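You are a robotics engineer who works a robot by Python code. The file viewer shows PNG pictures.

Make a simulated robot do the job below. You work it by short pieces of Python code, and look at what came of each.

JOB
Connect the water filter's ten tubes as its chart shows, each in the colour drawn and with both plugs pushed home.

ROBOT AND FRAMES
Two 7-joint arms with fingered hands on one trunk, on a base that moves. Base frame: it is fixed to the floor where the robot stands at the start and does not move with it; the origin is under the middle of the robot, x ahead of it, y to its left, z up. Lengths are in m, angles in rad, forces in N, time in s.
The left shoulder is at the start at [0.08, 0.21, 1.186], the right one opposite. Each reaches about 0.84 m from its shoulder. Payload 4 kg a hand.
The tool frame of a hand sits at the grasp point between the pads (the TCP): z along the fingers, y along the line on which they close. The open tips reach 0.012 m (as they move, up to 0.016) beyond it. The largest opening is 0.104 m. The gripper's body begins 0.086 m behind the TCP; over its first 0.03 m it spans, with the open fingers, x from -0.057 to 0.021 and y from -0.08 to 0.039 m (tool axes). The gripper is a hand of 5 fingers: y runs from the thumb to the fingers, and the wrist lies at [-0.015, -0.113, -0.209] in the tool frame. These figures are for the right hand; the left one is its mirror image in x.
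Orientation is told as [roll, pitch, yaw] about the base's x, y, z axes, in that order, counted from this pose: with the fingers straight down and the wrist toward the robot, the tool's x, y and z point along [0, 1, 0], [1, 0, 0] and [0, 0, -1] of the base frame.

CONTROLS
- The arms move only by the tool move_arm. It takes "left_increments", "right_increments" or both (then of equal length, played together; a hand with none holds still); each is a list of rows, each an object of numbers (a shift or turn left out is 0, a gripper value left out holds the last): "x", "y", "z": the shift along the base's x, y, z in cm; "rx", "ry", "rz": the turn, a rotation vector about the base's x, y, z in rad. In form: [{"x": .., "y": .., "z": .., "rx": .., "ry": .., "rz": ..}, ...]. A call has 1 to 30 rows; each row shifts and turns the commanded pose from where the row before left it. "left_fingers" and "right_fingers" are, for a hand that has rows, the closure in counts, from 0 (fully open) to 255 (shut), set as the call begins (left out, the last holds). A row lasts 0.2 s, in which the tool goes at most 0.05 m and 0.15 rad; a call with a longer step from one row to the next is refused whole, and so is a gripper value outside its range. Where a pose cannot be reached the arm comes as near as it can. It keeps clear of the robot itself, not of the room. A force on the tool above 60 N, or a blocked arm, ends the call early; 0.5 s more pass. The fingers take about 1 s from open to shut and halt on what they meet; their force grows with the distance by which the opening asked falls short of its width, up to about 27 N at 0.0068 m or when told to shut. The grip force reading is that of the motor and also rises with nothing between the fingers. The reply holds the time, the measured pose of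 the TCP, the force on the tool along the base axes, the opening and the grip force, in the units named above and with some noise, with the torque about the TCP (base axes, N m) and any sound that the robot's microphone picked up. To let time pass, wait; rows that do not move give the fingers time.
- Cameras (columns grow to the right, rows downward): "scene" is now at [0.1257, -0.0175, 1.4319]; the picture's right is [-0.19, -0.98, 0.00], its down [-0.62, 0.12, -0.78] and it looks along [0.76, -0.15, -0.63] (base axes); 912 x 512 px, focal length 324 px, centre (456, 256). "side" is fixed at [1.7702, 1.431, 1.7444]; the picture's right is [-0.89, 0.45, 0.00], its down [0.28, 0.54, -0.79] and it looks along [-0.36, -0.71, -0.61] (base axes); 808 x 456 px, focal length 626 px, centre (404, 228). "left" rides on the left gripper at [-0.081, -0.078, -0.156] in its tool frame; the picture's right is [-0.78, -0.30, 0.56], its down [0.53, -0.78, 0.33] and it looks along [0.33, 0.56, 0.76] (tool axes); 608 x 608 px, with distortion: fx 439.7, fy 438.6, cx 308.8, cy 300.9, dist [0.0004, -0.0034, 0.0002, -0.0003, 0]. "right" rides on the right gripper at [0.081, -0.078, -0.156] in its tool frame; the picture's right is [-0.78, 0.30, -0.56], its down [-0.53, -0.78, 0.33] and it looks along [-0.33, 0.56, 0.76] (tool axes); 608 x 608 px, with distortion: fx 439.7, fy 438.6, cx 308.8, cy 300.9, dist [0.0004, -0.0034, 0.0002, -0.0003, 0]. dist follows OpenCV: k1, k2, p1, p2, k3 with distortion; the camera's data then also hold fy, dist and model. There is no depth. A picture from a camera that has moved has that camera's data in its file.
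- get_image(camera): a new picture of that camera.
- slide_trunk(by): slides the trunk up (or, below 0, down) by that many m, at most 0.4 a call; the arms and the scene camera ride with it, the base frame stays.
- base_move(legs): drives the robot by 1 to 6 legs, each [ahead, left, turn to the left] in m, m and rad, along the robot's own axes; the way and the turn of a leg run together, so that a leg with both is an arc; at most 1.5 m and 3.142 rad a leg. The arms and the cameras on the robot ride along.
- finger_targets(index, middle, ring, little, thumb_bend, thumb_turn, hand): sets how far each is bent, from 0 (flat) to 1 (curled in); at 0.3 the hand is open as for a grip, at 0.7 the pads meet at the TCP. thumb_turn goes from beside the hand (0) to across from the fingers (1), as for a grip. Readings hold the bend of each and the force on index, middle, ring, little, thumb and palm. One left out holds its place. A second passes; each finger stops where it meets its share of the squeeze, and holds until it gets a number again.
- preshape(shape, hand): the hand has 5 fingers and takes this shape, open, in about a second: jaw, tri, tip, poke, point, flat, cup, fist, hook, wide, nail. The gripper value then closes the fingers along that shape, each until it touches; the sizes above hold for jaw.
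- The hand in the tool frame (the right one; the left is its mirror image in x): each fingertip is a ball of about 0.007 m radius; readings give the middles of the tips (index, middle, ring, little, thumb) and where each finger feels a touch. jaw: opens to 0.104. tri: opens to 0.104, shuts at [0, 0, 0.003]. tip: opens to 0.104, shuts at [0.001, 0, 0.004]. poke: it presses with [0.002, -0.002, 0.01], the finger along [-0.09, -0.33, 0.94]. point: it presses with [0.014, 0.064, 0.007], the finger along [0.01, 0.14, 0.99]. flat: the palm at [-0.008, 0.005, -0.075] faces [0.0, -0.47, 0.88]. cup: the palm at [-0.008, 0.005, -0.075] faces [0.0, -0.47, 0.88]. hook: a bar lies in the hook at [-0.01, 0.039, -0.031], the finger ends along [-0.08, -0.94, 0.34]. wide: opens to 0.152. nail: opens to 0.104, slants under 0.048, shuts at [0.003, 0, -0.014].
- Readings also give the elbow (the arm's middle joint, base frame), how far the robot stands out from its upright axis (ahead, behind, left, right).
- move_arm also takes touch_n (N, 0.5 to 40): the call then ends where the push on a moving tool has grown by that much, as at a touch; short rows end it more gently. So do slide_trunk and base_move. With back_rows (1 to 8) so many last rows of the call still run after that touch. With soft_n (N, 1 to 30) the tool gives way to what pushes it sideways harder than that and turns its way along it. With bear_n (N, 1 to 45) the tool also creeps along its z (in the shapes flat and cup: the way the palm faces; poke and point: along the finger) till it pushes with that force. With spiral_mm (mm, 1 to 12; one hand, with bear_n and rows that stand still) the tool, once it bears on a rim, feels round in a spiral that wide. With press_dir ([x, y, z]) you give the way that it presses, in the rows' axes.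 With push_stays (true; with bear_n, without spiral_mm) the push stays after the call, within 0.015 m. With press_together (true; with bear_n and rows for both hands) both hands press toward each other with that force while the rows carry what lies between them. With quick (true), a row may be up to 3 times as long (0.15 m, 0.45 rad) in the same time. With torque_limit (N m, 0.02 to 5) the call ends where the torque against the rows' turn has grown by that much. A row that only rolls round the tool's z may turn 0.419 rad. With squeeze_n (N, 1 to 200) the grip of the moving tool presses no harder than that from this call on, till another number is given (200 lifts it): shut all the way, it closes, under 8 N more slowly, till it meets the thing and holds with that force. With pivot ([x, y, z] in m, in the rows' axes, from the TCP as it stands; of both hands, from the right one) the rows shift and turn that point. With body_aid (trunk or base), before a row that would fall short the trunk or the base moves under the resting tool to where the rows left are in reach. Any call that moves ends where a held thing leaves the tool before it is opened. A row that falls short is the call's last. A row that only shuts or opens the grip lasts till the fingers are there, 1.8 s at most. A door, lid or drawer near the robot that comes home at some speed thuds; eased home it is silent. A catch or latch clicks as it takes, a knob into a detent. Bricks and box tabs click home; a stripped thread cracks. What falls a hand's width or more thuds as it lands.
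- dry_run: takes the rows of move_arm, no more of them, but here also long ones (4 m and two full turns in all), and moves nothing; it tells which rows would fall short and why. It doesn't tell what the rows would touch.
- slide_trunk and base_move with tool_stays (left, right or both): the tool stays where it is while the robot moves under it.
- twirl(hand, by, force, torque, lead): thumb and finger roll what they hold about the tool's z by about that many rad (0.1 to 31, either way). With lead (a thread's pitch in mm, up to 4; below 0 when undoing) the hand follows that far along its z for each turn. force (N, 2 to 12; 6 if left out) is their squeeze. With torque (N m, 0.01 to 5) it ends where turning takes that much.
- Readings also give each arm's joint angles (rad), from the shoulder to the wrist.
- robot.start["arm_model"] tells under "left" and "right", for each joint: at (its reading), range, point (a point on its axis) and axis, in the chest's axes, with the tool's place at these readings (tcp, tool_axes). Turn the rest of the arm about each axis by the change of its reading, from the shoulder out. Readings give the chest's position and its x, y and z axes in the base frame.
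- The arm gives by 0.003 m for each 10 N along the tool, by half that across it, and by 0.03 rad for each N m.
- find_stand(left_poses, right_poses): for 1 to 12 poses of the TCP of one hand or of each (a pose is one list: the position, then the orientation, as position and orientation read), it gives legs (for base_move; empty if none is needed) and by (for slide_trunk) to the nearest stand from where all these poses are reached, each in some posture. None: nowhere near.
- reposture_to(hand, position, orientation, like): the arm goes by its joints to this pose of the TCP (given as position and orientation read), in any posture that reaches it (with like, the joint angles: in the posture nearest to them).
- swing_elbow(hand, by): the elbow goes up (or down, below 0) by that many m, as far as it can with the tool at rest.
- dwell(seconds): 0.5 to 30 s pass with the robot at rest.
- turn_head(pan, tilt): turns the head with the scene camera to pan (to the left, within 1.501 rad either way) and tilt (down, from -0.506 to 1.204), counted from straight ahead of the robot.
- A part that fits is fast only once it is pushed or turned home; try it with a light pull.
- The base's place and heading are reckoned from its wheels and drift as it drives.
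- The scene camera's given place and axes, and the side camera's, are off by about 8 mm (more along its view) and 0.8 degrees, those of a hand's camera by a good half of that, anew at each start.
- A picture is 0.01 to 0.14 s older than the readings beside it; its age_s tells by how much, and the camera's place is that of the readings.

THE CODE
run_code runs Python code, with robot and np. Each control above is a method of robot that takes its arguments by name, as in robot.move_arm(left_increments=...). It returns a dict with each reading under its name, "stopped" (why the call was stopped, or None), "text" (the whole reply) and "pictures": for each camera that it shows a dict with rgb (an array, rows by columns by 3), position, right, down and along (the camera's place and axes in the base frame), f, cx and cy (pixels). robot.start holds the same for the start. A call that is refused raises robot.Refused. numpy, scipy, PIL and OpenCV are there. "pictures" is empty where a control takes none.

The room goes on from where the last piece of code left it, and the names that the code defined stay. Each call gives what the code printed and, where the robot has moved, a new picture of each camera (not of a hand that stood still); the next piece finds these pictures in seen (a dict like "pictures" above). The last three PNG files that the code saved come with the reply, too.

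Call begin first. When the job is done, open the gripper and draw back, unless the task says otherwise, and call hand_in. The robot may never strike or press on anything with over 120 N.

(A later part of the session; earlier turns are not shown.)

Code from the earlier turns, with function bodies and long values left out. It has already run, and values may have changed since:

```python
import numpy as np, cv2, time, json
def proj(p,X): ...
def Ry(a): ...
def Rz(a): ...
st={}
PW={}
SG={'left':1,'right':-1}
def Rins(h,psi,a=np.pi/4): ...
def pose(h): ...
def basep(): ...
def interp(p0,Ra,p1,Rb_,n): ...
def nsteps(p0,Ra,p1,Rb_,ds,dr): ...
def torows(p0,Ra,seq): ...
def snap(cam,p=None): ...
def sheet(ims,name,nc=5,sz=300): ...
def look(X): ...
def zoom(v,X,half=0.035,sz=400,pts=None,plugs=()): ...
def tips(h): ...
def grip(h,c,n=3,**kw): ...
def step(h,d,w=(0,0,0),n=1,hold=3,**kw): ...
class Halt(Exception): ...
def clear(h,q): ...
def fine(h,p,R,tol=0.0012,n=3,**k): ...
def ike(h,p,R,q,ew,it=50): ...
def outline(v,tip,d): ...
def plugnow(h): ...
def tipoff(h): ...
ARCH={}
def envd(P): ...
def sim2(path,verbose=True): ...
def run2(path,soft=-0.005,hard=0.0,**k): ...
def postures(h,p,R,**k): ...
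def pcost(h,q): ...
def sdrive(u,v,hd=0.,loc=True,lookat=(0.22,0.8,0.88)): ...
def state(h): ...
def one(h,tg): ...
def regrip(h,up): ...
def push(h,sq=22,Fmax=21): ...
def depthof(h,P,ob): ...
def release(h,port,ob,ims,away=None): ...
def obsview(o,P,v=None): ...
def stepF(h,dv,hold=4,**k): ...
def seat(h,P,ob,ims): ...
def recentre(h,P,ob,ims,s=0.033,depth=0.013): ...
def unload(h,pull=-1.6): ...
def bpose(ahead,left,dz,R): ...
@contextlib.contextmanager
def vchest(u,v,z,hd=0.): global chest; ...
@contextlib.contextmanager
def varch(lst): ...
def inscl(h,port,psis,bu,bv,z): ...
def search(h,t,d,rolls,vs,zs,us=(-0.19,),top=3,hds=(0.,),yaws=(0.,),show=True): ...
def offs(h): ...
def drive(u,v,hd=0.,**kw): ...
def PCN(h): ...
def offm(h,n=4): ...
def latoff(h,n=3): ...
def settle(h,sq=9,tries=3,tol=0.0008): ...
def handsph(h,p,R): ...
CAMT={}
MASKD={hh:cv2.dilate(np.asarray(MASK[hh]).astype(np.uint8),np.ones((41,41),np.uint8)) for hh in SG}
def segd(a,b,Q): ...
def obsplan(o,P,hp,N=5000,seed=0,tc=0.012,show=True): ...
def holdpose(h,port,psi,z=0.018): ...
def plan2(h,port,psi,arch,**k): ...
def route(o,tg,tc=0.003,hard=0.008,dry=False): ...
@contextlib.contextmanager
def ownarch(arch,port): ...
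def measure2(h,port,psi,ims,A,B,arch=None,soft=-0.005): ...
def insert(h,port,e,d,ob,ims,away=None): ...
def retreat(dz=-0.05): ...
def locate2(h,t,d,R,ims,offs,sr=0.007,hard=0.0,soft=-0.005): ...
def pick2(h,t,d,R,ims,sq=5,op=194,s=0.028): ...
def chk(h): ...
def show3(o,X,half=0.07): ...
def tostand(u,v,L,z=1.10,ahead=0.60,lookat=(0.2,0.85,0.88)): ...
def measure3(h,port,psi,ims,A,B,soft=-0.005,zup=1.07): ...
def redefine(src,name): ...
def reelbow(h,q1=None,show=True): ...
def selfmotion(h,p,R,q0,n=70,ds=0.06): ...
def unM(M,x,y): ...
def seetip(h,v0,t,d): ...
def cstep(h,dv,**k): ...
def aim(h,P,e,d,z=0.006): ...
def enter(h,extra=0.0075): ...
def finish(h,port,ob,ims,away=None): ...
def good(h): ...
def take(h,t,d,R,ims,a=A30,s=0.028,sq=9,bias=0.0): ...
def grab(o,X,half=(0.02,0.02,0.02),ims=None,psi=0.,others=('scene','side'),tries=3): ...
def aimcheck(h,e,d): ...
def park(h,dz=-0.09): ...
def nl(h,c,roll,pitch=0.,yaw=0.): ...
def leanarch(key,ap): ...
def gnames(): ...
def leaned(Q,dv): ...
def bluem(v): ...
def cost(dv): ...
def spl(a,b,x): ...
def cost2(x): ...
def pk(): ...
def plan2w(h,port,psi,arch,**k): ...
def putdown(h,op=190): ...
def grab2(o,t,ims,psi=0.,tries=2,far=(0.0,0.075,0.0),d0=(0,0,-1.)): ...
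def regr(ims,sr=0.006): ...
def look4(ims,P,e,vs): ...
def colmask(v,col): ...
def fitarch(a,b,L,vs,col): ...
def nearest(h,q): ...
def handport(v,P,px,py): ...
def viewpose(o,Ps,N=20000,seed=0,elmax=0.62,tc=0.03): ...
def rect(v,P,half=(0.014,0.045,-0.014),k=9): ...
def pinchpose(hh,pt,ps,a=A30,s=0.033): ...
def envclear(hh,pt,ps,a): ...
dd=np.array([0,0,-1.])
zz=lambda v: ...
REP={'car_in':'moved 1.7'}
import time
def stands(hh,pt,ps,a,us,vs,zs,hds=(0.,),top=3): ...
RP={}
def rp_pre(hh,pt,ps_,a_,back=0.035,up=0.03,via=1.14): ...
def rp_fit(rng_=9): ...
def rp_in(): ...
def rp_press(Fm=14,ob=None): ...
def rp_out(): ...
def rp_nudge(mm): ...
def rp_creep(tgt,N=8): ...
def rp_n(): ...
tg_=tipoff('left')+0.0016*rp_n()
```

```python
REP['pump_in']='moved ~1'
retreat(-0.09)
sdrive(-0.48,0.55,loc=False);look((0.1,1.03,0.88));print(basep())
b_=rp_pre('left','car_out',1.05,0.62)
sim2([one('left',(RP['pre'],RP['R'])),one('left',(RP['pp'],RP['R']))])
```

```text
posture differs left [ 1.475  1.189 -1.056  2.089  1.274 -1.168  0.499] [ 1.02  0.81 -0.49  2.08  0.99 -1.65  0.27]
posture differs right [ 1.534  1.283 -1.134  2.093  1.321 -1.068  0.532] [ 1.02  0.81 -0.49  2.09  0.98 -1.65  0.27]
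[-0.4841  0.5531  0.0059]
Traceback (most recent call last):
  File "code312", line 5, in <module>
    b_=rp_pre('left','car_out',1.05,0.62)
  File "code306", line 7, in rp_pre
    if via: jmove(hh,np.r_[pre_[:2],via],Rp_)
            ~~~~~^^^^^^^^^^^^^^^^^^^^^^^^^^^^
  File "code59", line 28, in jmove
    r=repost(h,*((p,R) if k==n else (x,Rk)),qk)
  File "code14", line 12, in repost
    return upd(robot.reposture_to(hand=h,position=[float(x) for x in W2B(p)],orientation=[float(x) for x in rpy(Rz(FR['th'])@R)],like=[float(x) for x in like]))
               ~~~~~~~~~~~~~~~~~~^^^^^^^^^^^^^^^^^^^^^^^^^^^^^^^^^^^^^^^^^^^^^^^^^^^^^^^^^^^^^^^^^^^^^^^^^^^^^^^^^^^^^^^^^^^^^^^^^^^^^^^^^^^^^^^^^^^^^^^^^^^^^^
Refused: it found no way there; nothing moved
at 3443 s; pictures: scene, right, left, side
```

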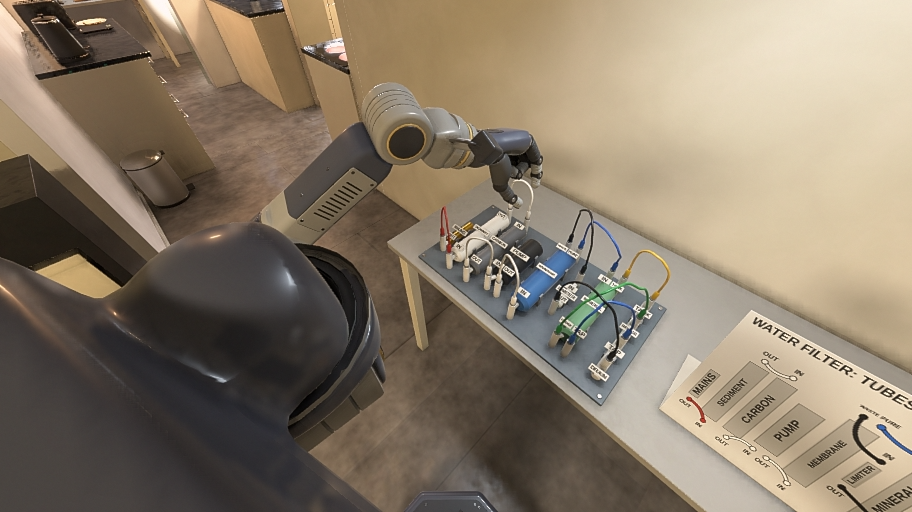

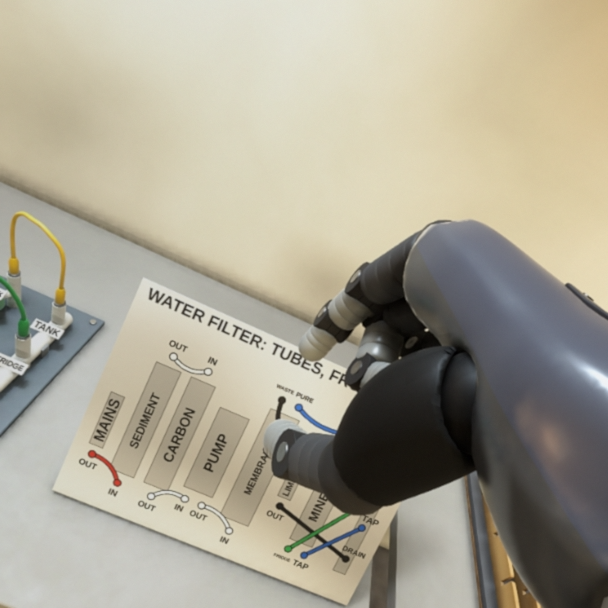

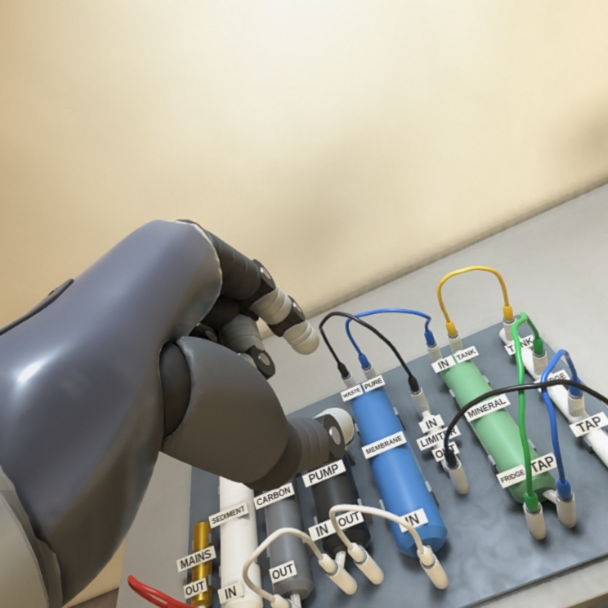

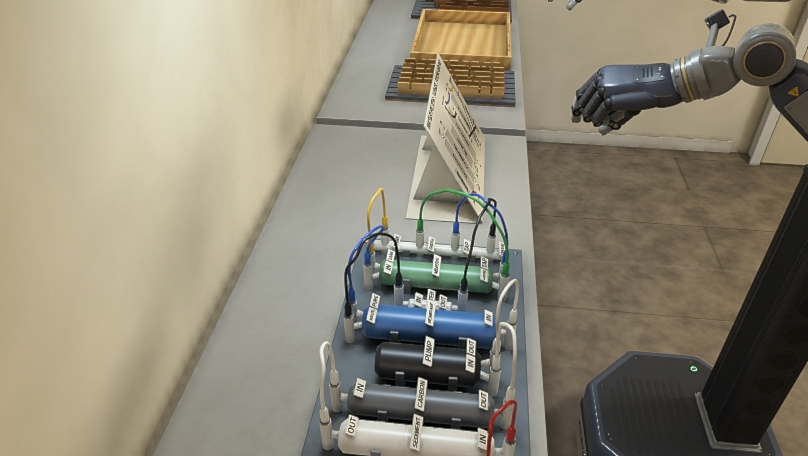

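```python
hh='left';tgp=np.r_[RP['pre'][:2],1.14]
for q in postures(hh,tgp,RP['R']): print(q.round(2),round(pcost(hh,q),2))
def dry(hh,seq):
    cur=pose(hh);rows=[]
    for t in seq:
        n=max(1,nsteps(*cur,*t,0.08,0.3));rows+=torows(*cur,interp(*cur,*t,n));cur=t
    d=robot.dry_run(**{hh+'_increments':rows[:30]});return len(rows),d['text']
print(dry(hh,[(tgp,RP['R']),(RP['pre'],RP['R']),(RP['pp'],RP['R'])]))
sim2([one(hh,(tgp,RP['R'])),one(hh,(RP['pre'],RP['R'])),one(hh,(RP['pp'],RP['R']))])
```

```text
[ 0.71  0.54  0.04  1.62  0.27 -1.34  0.54] 0.04
[ 0.88  0.54 -0.18  1.62  0.33 -1.31  0.63] 0.04
[ 1.21  0.62 -0.65  1.62  0.46 -1.24  0.82] 0.07
[ 1.55  1.49 -1.81  1.62  0.85 -0.63  1.71] 0.28
[ 0.71  0.54  0.05  1.62  0.27 -1.34  0.54] 0.04
[ 0.88  0.54 -0.18  1.62  0.33 -1.31  0.63] 0.04
[ 1.21  0.62 -0.64  1.62  0.46 -1.24  0.82] 0.07
[ 1.56  1.44 -1.76  1.62  0.85 -0.67  1.66] 0.29
(8, 'every row is in reach\nleft fingertips at the last pose, as now bent (base frame): [[1.352, 0.959, 0.901], [1.311, 0.981, 0.936], [1.301, 0.996, 0.934], [1.293, 1.007, 0.932], [1.312, 0.941, 0.901]]')
ik 0.0000 arms 0.427 tab/filt/chart/wall/tubes [0.335 0.255 0.544 0.607 0.145] span 0.000
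ik 0.0000 arms 0.407 tab/filt/chart/wall/tubes [0.128 0.051 0.586 0.607 0.021] span 0.000
ik 0.0000 arms 0.407 tab/filt/chart/wall/tubes [0.098 0.019 0.552 0.576 0.012] span 0.000
at 3443 s; pictures: scene, side
```

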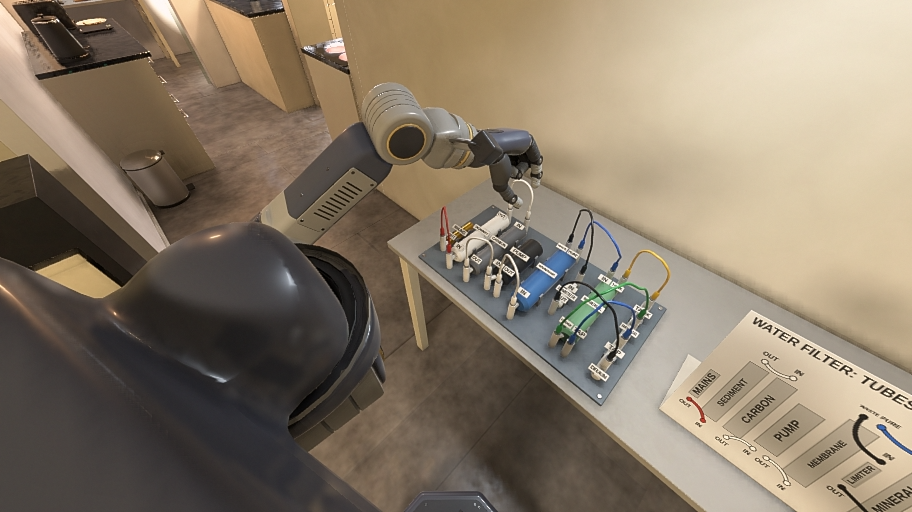

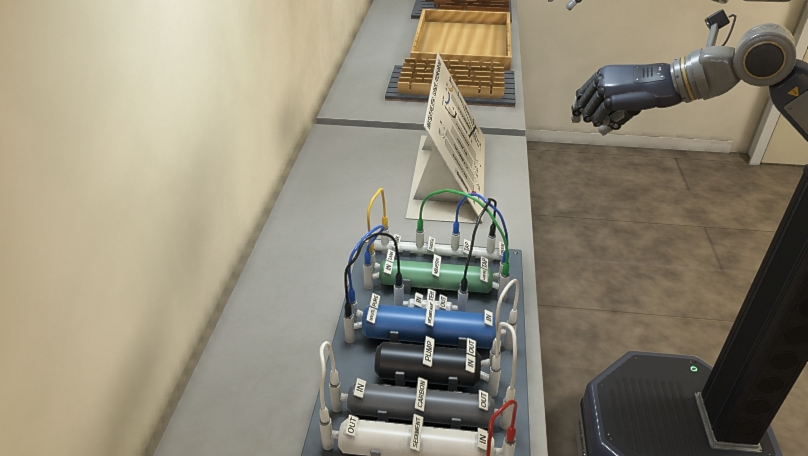

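```python
RP['pre']=RP['pp']+(RP['pre']-RP['pp'])*[1.3,1.3,1]
run2([one(hh,(np.r_[RP['pre'][:2],1.10],RP['R']))],quiet=True)
route(hh,(RP['pre'],RP['R']))
def rp_show(names):
    im=rp_fit(12);v=RP['v'];full=v['rgb'].copy()
    for nm in names:
        for w in proj(v,outline(v,PW[nm]+RP['off']+[0,0,-0.0155],dd)[0]): cv2.circle(full,(int(round(w[0])),int(round(w[1]))),1,(255,0,255),-1)
    sheet([im,full],'a.png',nc=2,sz=608)
rp_show(('pump_in','pump_out','car_out','sed_in','mains'))
```

```text
fit (np.float64(-4.5), np.float64(2.0))
at 3448 s; pictures: scene, left, side, a.png
```

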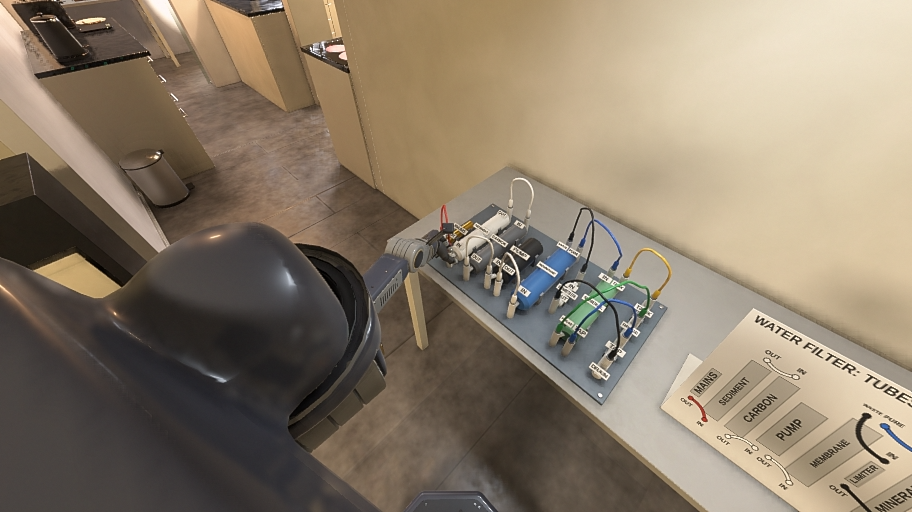

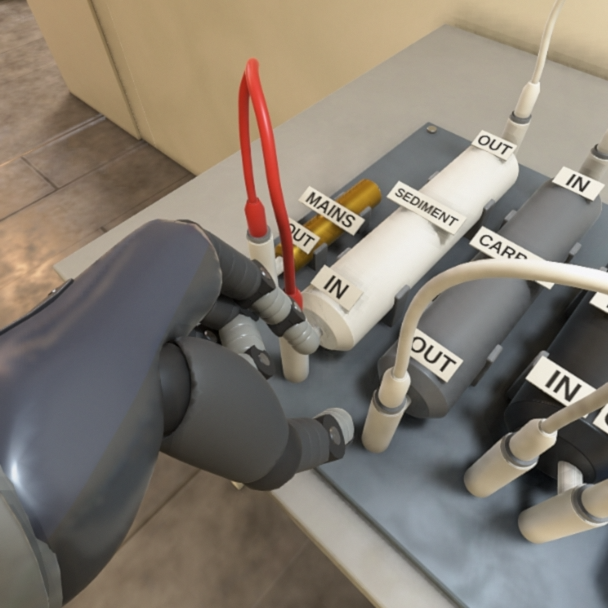

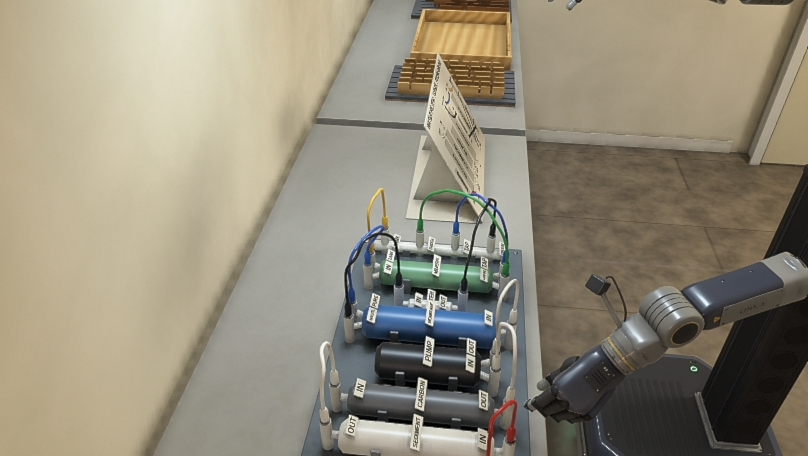

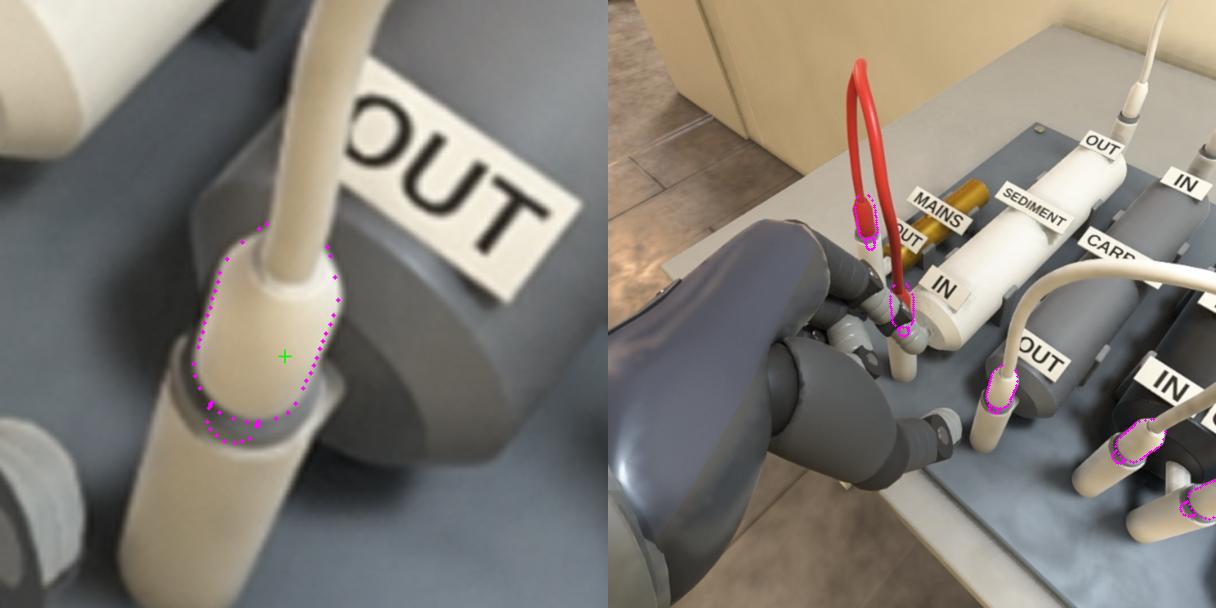

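```python
ims=rp_in();print(tipoff('left')*1000);sheet(ims,'a.png',nc=1,sz=500)
```

```text
recentre [-1.9, -1.0, -0.2]
left 3453 gap 0.0296 ff 0.0 0.0 touch []
[ -1.0513  -1.1807 -15.6852]
at 3453 s; pictures: scene, left, side, a.png
```

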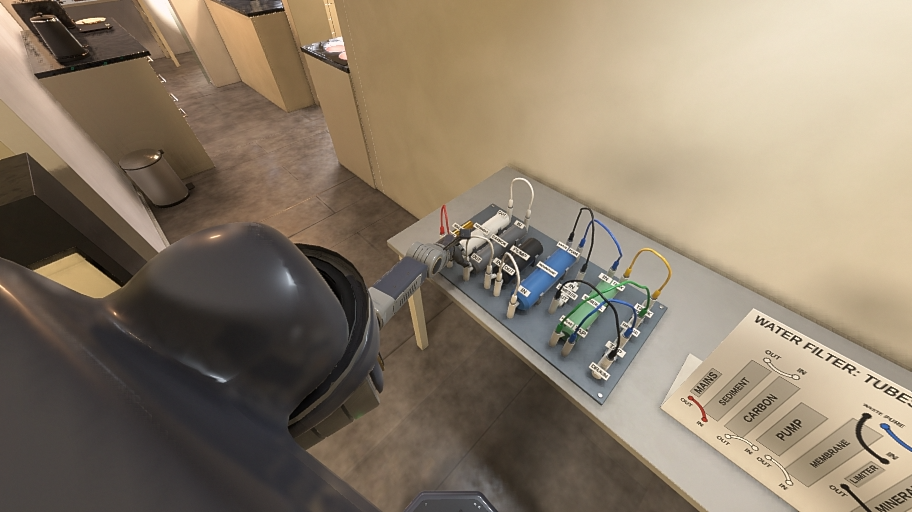

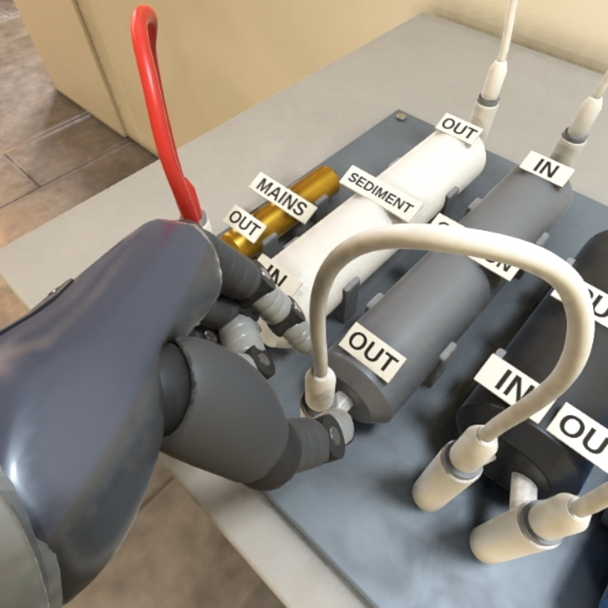

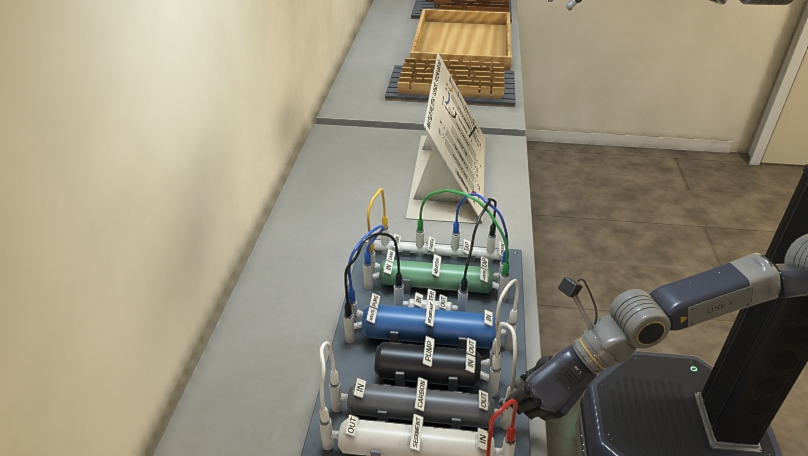

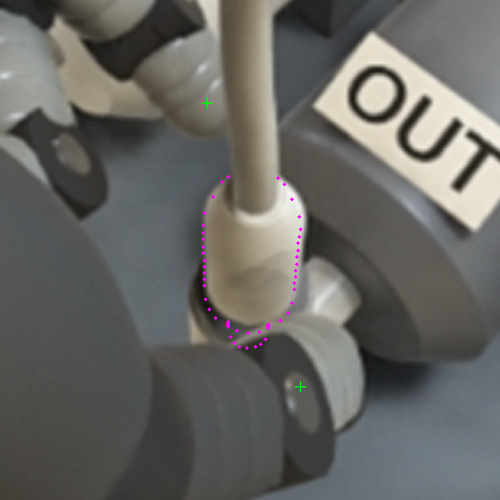

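```python
def rp_press(Fm=14,ob=None):
    hh=RP['h'];P_=PW[RP['pt']]
    grip(hh,255,n=7,squeeze_n=24);state(hh);f0=st[hh+'_finger forces'][0];o0=tipoff(hh);F=np.zeros(3)
    if f0<8: raise Halt('weak pinch')
    for i in range(12):
        lat=np.clip(F[:2]*0.0003,-0.0006,0.0006)*(np.abs(F[:2])>1.5)
        F,s_=stepF(hh,np.r_[lat,-0.0015],hold=3);o_=tipoff(hh);print((o_*1000).round(1),F.round(1),round(st[hh+'_finger forces'][0]),s_)
        if F[2]>Fm or o_[2]<-0.0225 or st[hh+'_finger forces'][0]<0.5*f0 or np.linalg.norm((o_-o0)[:2])>0.004: break
    unload(hh);grip(hh,185,n=3)
rp_press()
sheet(rp_out(),'a.png',nc=2,sz=500)
```

```text
left 3456 gap 0.0096 ff 8.9 8.9 touch [[-0.0011, 0.0052, 0.0025], [-0.0012, -0.0085, 0.0034]]
[ -0.7  -0.9 -16. ] [-0.4 -0.5  0.1] 9 []
[ -1.5  -1.  -16.4] [-0.8  0.7  2.2] 22 []
[ -1.9  -0.6 -17.9] [0.7 0.  4.4] 24 []
[ -0.6  -0.8 -16.5] [-0.9  0.   6.4] 23 []
[ -0.6  -0.8 -16.6] [-1.   0.6  8.2] 24 []
[ -0.1   0.7 -17.8] [-1.2 -0.6  9.6] 23 []
[  0.5   0.7 -17.9] [-2.7 -0.8 11.2] 22 []
[  0.5   1.  -19.6] [-1.6  0.4 12.3] 23 []
[  0.2   1.1 -19.8] [-1.9 -0.3 14.2] 24 []
 unload [13.1, 10.2, 7.0, 4.0, 2.4, 0.2]
at 3475 s; pictures: scene, left, side, a.png
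```

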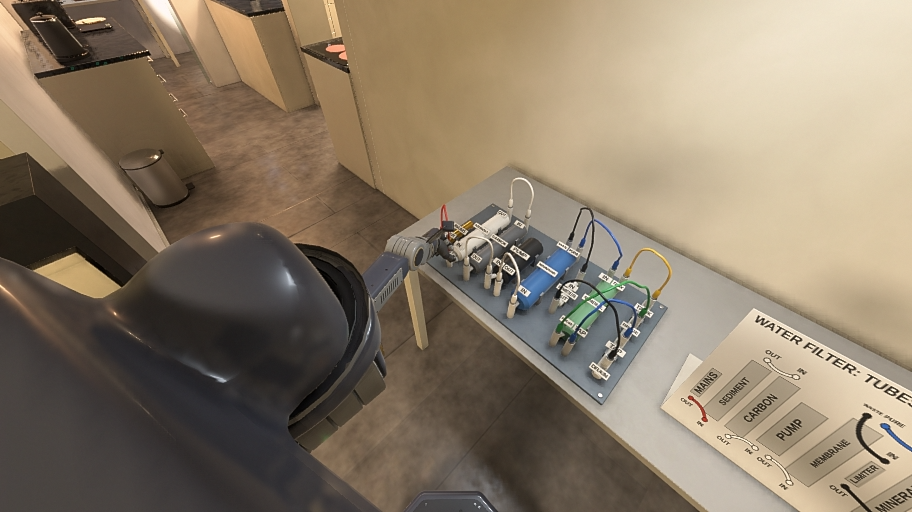

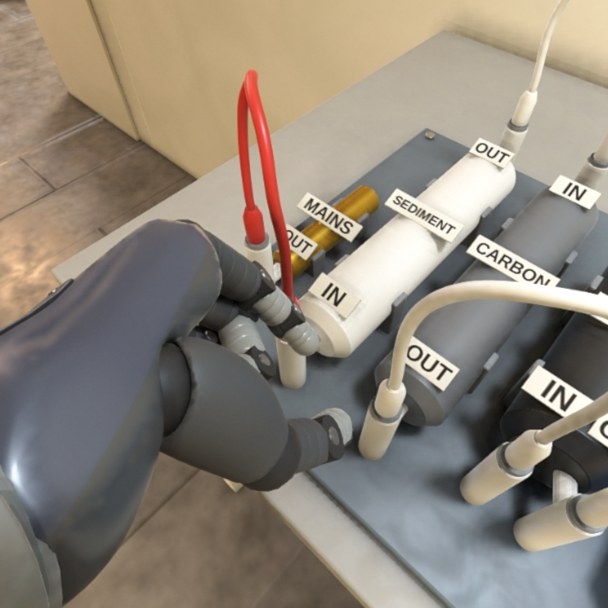

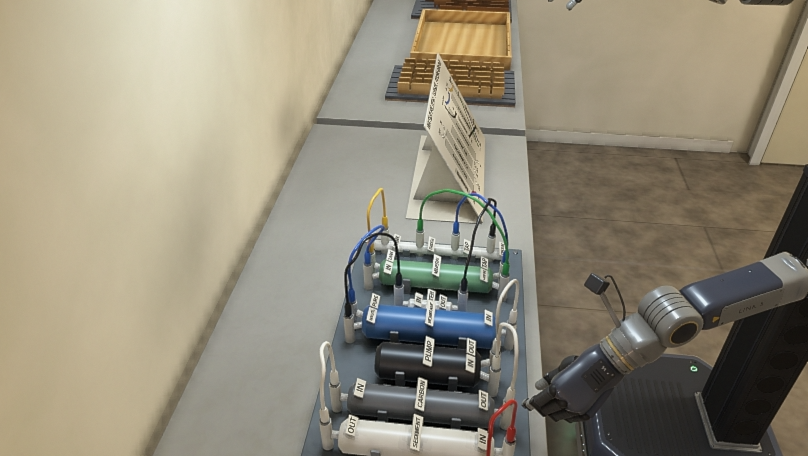

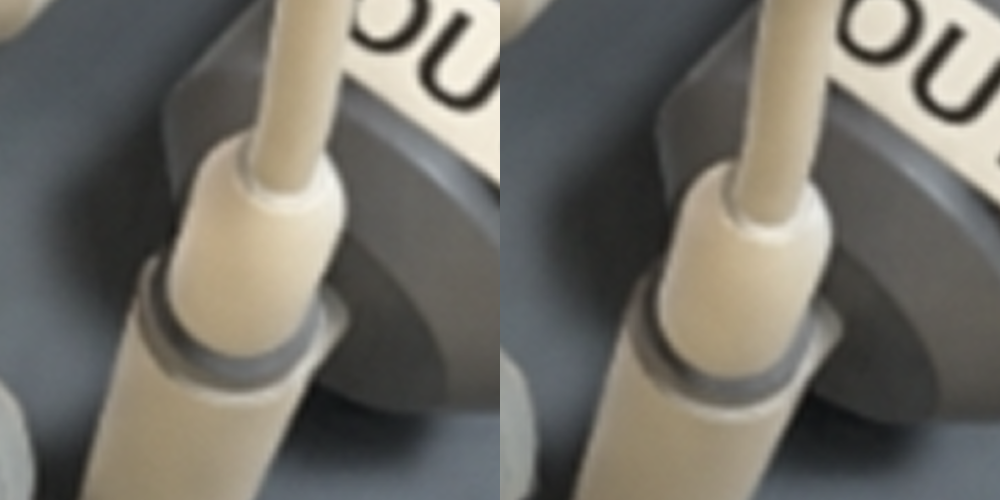

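```python
REP['car_out']='moved ~1.2'
b_=rp_pre('left','sed_in',0.85,0.62,back=0.045,via=None)
sim2([one('left',(RP['pre'],RP['R'])),one('left',(RP['pp'],RP['R']))])
print(dry('left',[(RP['pre'],RP['R']),(RP['pp']+[0,0,-0.012],RP['R'])]))
route('left',(RP['pre'],RP['R']))
rp_show(('car_out','sed_in','mains'))
```

```text
route 0.019132876391649 1
ik 0.0000 arms 0.442 tab/filt/chart/wall/tubes [0.128 0.05  0.636 0.602 0.019] span 0.000
ik 0.0000 arms 0.439 tab/filt/chart/wall/tubes [0.098 0.016 0.635 0.568 0.012] span 0.000
(3, 'every row is in reach\nleft fingertips at the last pose, as now bent (base frame): [[1.395, 1.018, 0.887], [1.361, 1.047, 0.924], [1.353, 1.064, 0.92], [1.348, 1.076, 0.92], [1.353, 1.008, 0.888]]')
fit (np.float64(-8.0), np.float64(2.0))
at 3477 s; pictures: scene, left, side, a.png
```

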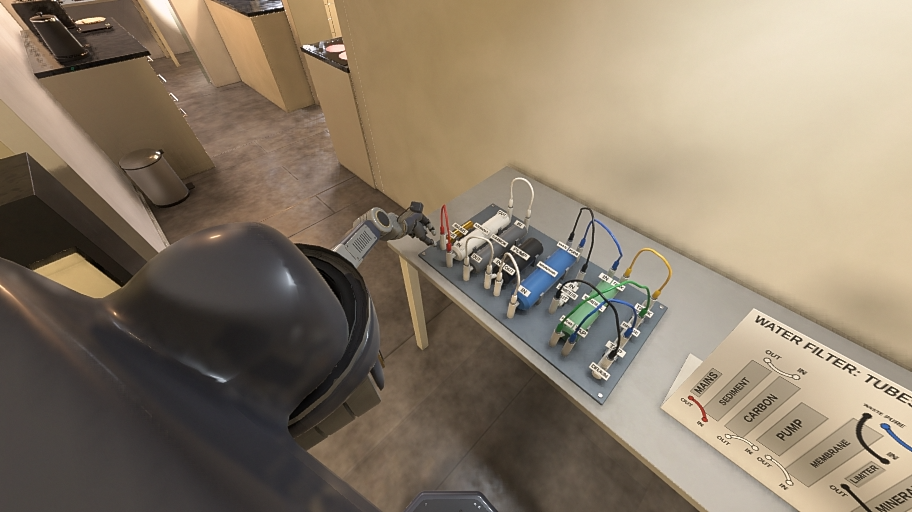

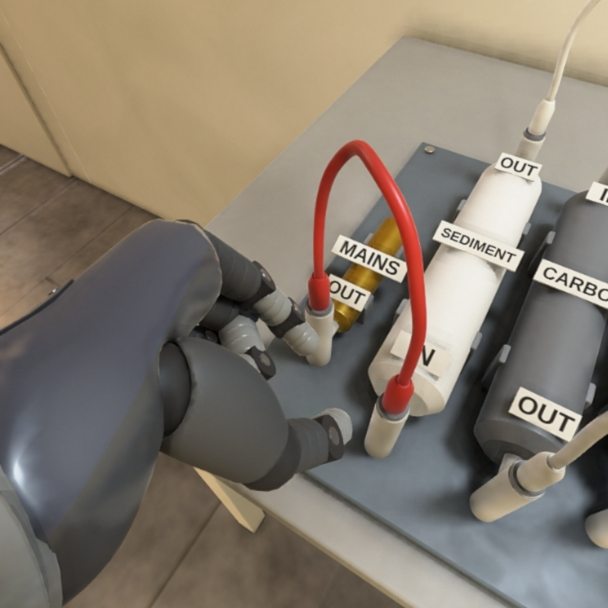

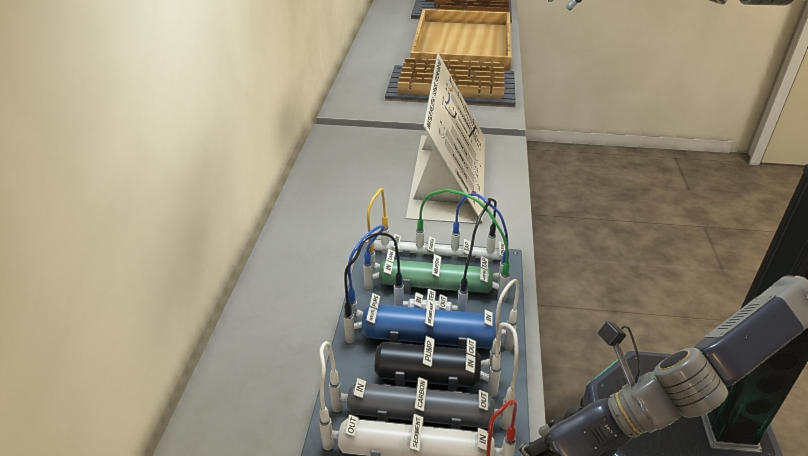

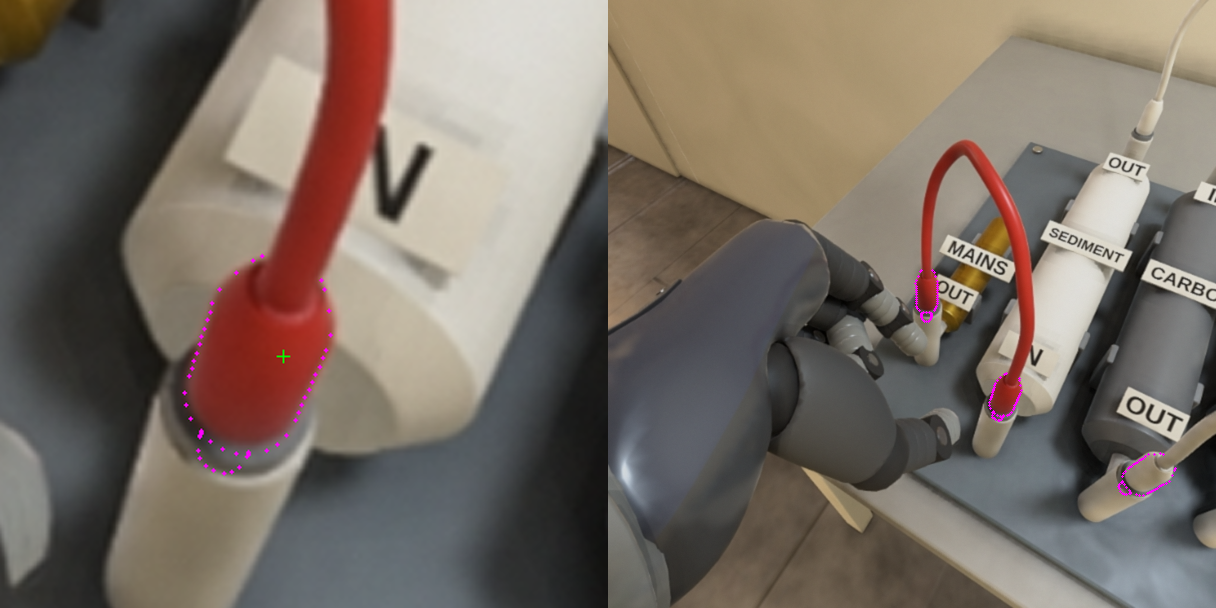

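```python
ims=rp_in();print(tipoff('left')*1000);sheet(ims,'a.png',nc=1,sz=500)
```

```text
recentre [-0.2]
left 3481 gap 0.028 ff 0.0 0.0 touch []
[ -0.342   -0.6825 -16.1893]
at 3481 s; pictures: scene, left, side, a.png
```

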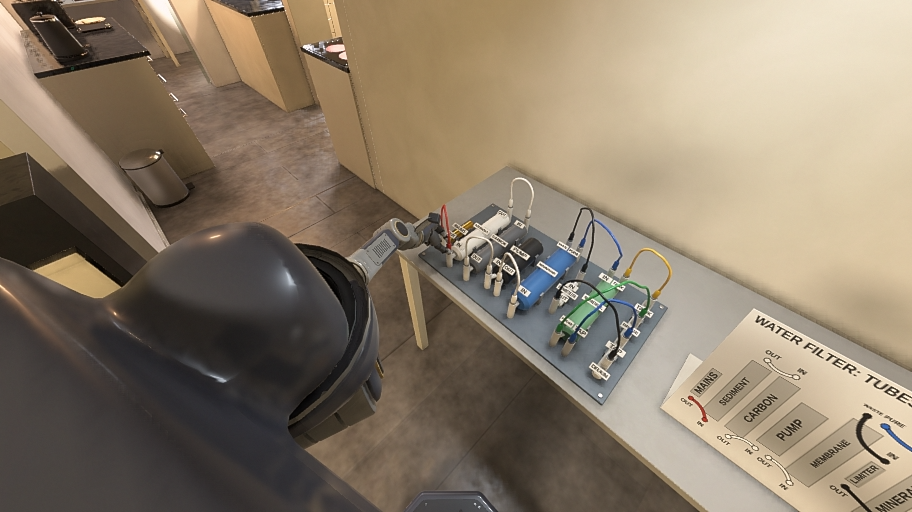

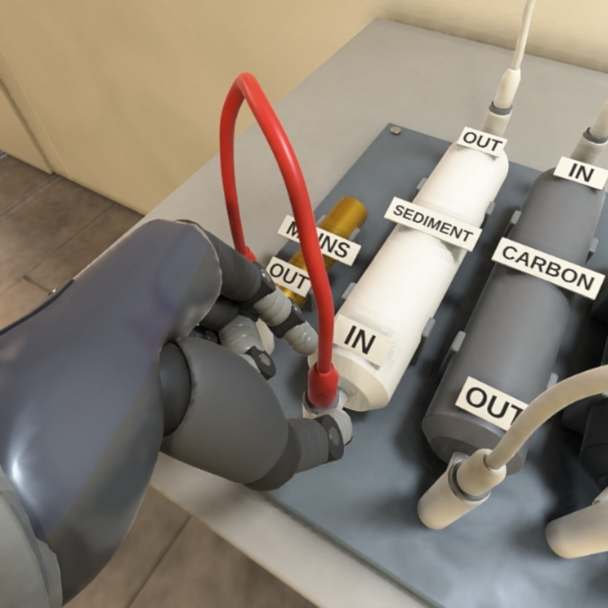

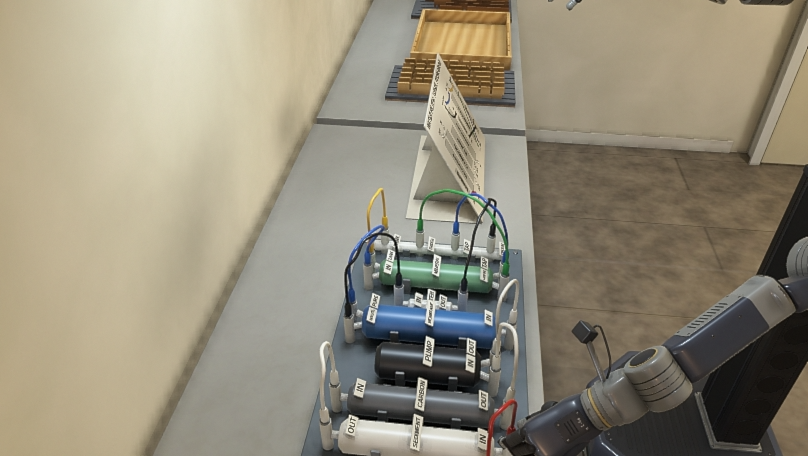

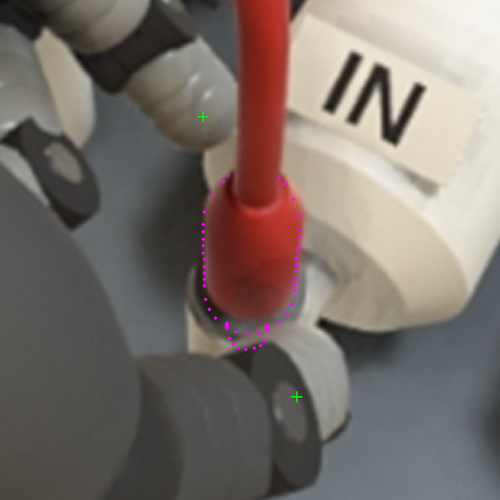

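```python
rp_press()
sheet(rp_out(),'a.png',nc=2,sz=500)
```

```text
left 3484 gap 0.0055 ff 9.7 10.7 touch [[-0.0008, 0.0059, 0.0047], [0.0003, -0.0073, 0.0038]]
[ -1.6  -0.6 -16. ] [-1.3  0.2  2.6] 21 []
[ -1.3  -1.  -16. ] [-2.4  0.4  3.8] 23 []
[ -1.3  -0.9 -16.3] [-2.3  0.4  6.2] 23 []
[ -2.4   2.5 -18.5] [-2.  -0.5  7.3] 23 []
[ -2.9   1.  -17.6] [-0.7  0.8  9. ] 25 []
[ -1.9  -0.2 -19.4] [-0.8 -0.1 11.1] 25 []
[ -2.   -0.2 -19.6] [-1.4  0.  13. ] 25 []
[ -1.8   0.  -19.9] [-2.1 -0.1 15.5] 25 []
 unload [13.7, 10.2, 7.6, 4.8, 3.4, 0.7]
at 3502 s; pictures: scene, left, side, a.png
```

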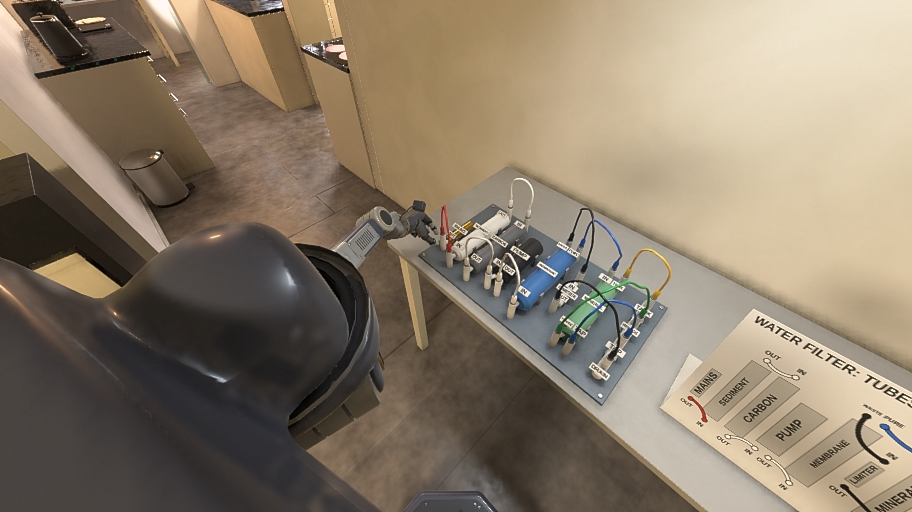

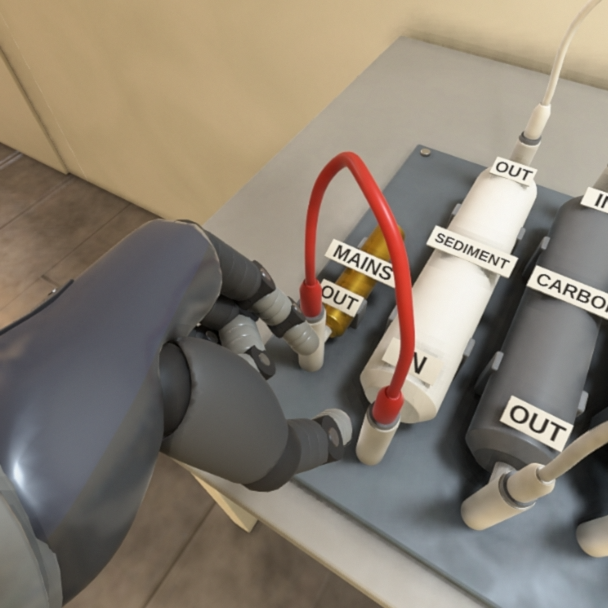

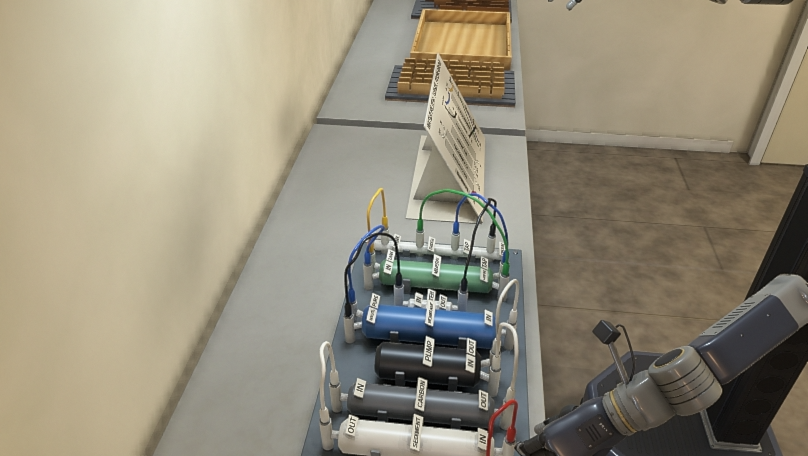

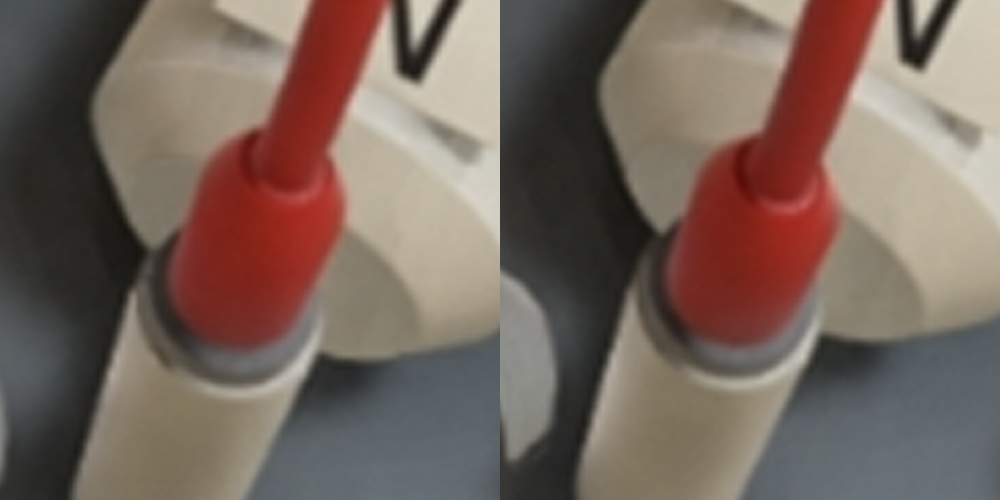

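```python
REP['sed_in']='moved ~1'
retreat(-0.09)
def viewsearch(o,Ps,stands_,N=60000,seed=0,elmax=0.55,tc=0.025,Dmax=0.30):
    rng=np.random.default_rng(seed);P0=np.mean(Ps,0);C=[];Q=np.vstack([A for A in ARCH.values()]);Q=Q[np.min([np.linalg.norm(Q[:,:2]-X[:2],axis=1) for X in Ps],0)>0.012]
    for i in range(N):
        az=rng.uniform(-np.pi,np.pi);el=rng.uniform(0.1,elmax);D=rng.uniform(0.16,Dmax)
        c=P0+D*np.array([np.cos(az)*np.cos(el),np.sin(az)*np.cos(el),np.sin(el)])
        R=Rz(az+np.pi+rng.uniform(-0.6,1.2)*SG[o])@Ry(rng.uniform(-0.8,0.1))@Rins(o,0,rng.uniform(0.0,1.0))
        p=c-R@CAMT[o][0];A_=R@CAMT[o][1];ok=True
        if p[2]<0.85: continue
        for X_ in Ps:
            for dz in(0,0.035):
                xx=A_.T@(X_+[0,0,dz]-c);u_=CAMT[o][3]+CAMT[o][2]*xx[0]/xx[2];v_=CAMT[o][4]+CAMT[o][2]*xx[1]/xx[2]
                if xx[2]<0 or not(30<u_<578 and 30<v_<578) or MASKD[o][int(v_),int(u_)]: ok=False;break
            if not ok: break
        if not ok: continue
        ds=[(X_-c)/np.linalg.norm(X_-c) for X_ in Ps]
        if len(Ps)>1 and abs(np.cross(ds[0],ds[1])[2])*D<0.02: continue
        S,r=handsph(o,p,R);cl=(envd(S)-r[:,None]).min(0)
        if cl[:4].min()<0.025 or cl[4]<tc: continue
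        C.append((D*3+el,p,R,D,el,az))
    C.sort(key=lambda z:z[0]);out=[];print(len(C))
    for sc_,p,R,D,el,az in C[:150]:
        for s in stands_:
            with vchest(*s):
                q,e=ike(o,p,R,[0.5,0.7,-0.7,1.8,0.5,-1.4,0.3],np.array((0.4,0.45,-0.8))*[1,SG[o],1],it=30)
                if e<0.001 and q[3]>0.6:
                    c_l=clear(o,q)
                    if c_l[:4].min()>0.02 and c_l[4]>tc-0.005: out.append((sc_+0.3*pcost(o,q),p,R,D,el,az,s,c_l,q))
        if len(out)>6: break
    out.sort(key=lambda z:z[0])
    for z in out[:4]: print(z[1].round(3),round(z[3],3),round(z[4],2),round(z[5],2),z[6],z[7].round(3),z[8].round(2))
    return out
t0=time.time()
VS=viewsearch('left',[PW['waste'],PW['pure']],[(-0.22,0.8,1.38),(-0.22,0.95,1.38)],N=40000)
print(time.time()-t0)
```

```text
posture differs left [ 1.525  1.285 -1.129  2.094  1.321 -1.077  0.536] [ 1.02  0.81 -0.49  2.09  0.99 -1.65  0.27]
posture differs right [ 1.52   1.241 -1.098  2.101  1.304 -1.115  0.522] [ 1.02  0.8  -0.49  2.1   0.98 -1.66  0.27]
9
6.907714366912842
at 3508 s; pictures: scene, right, left, side
```

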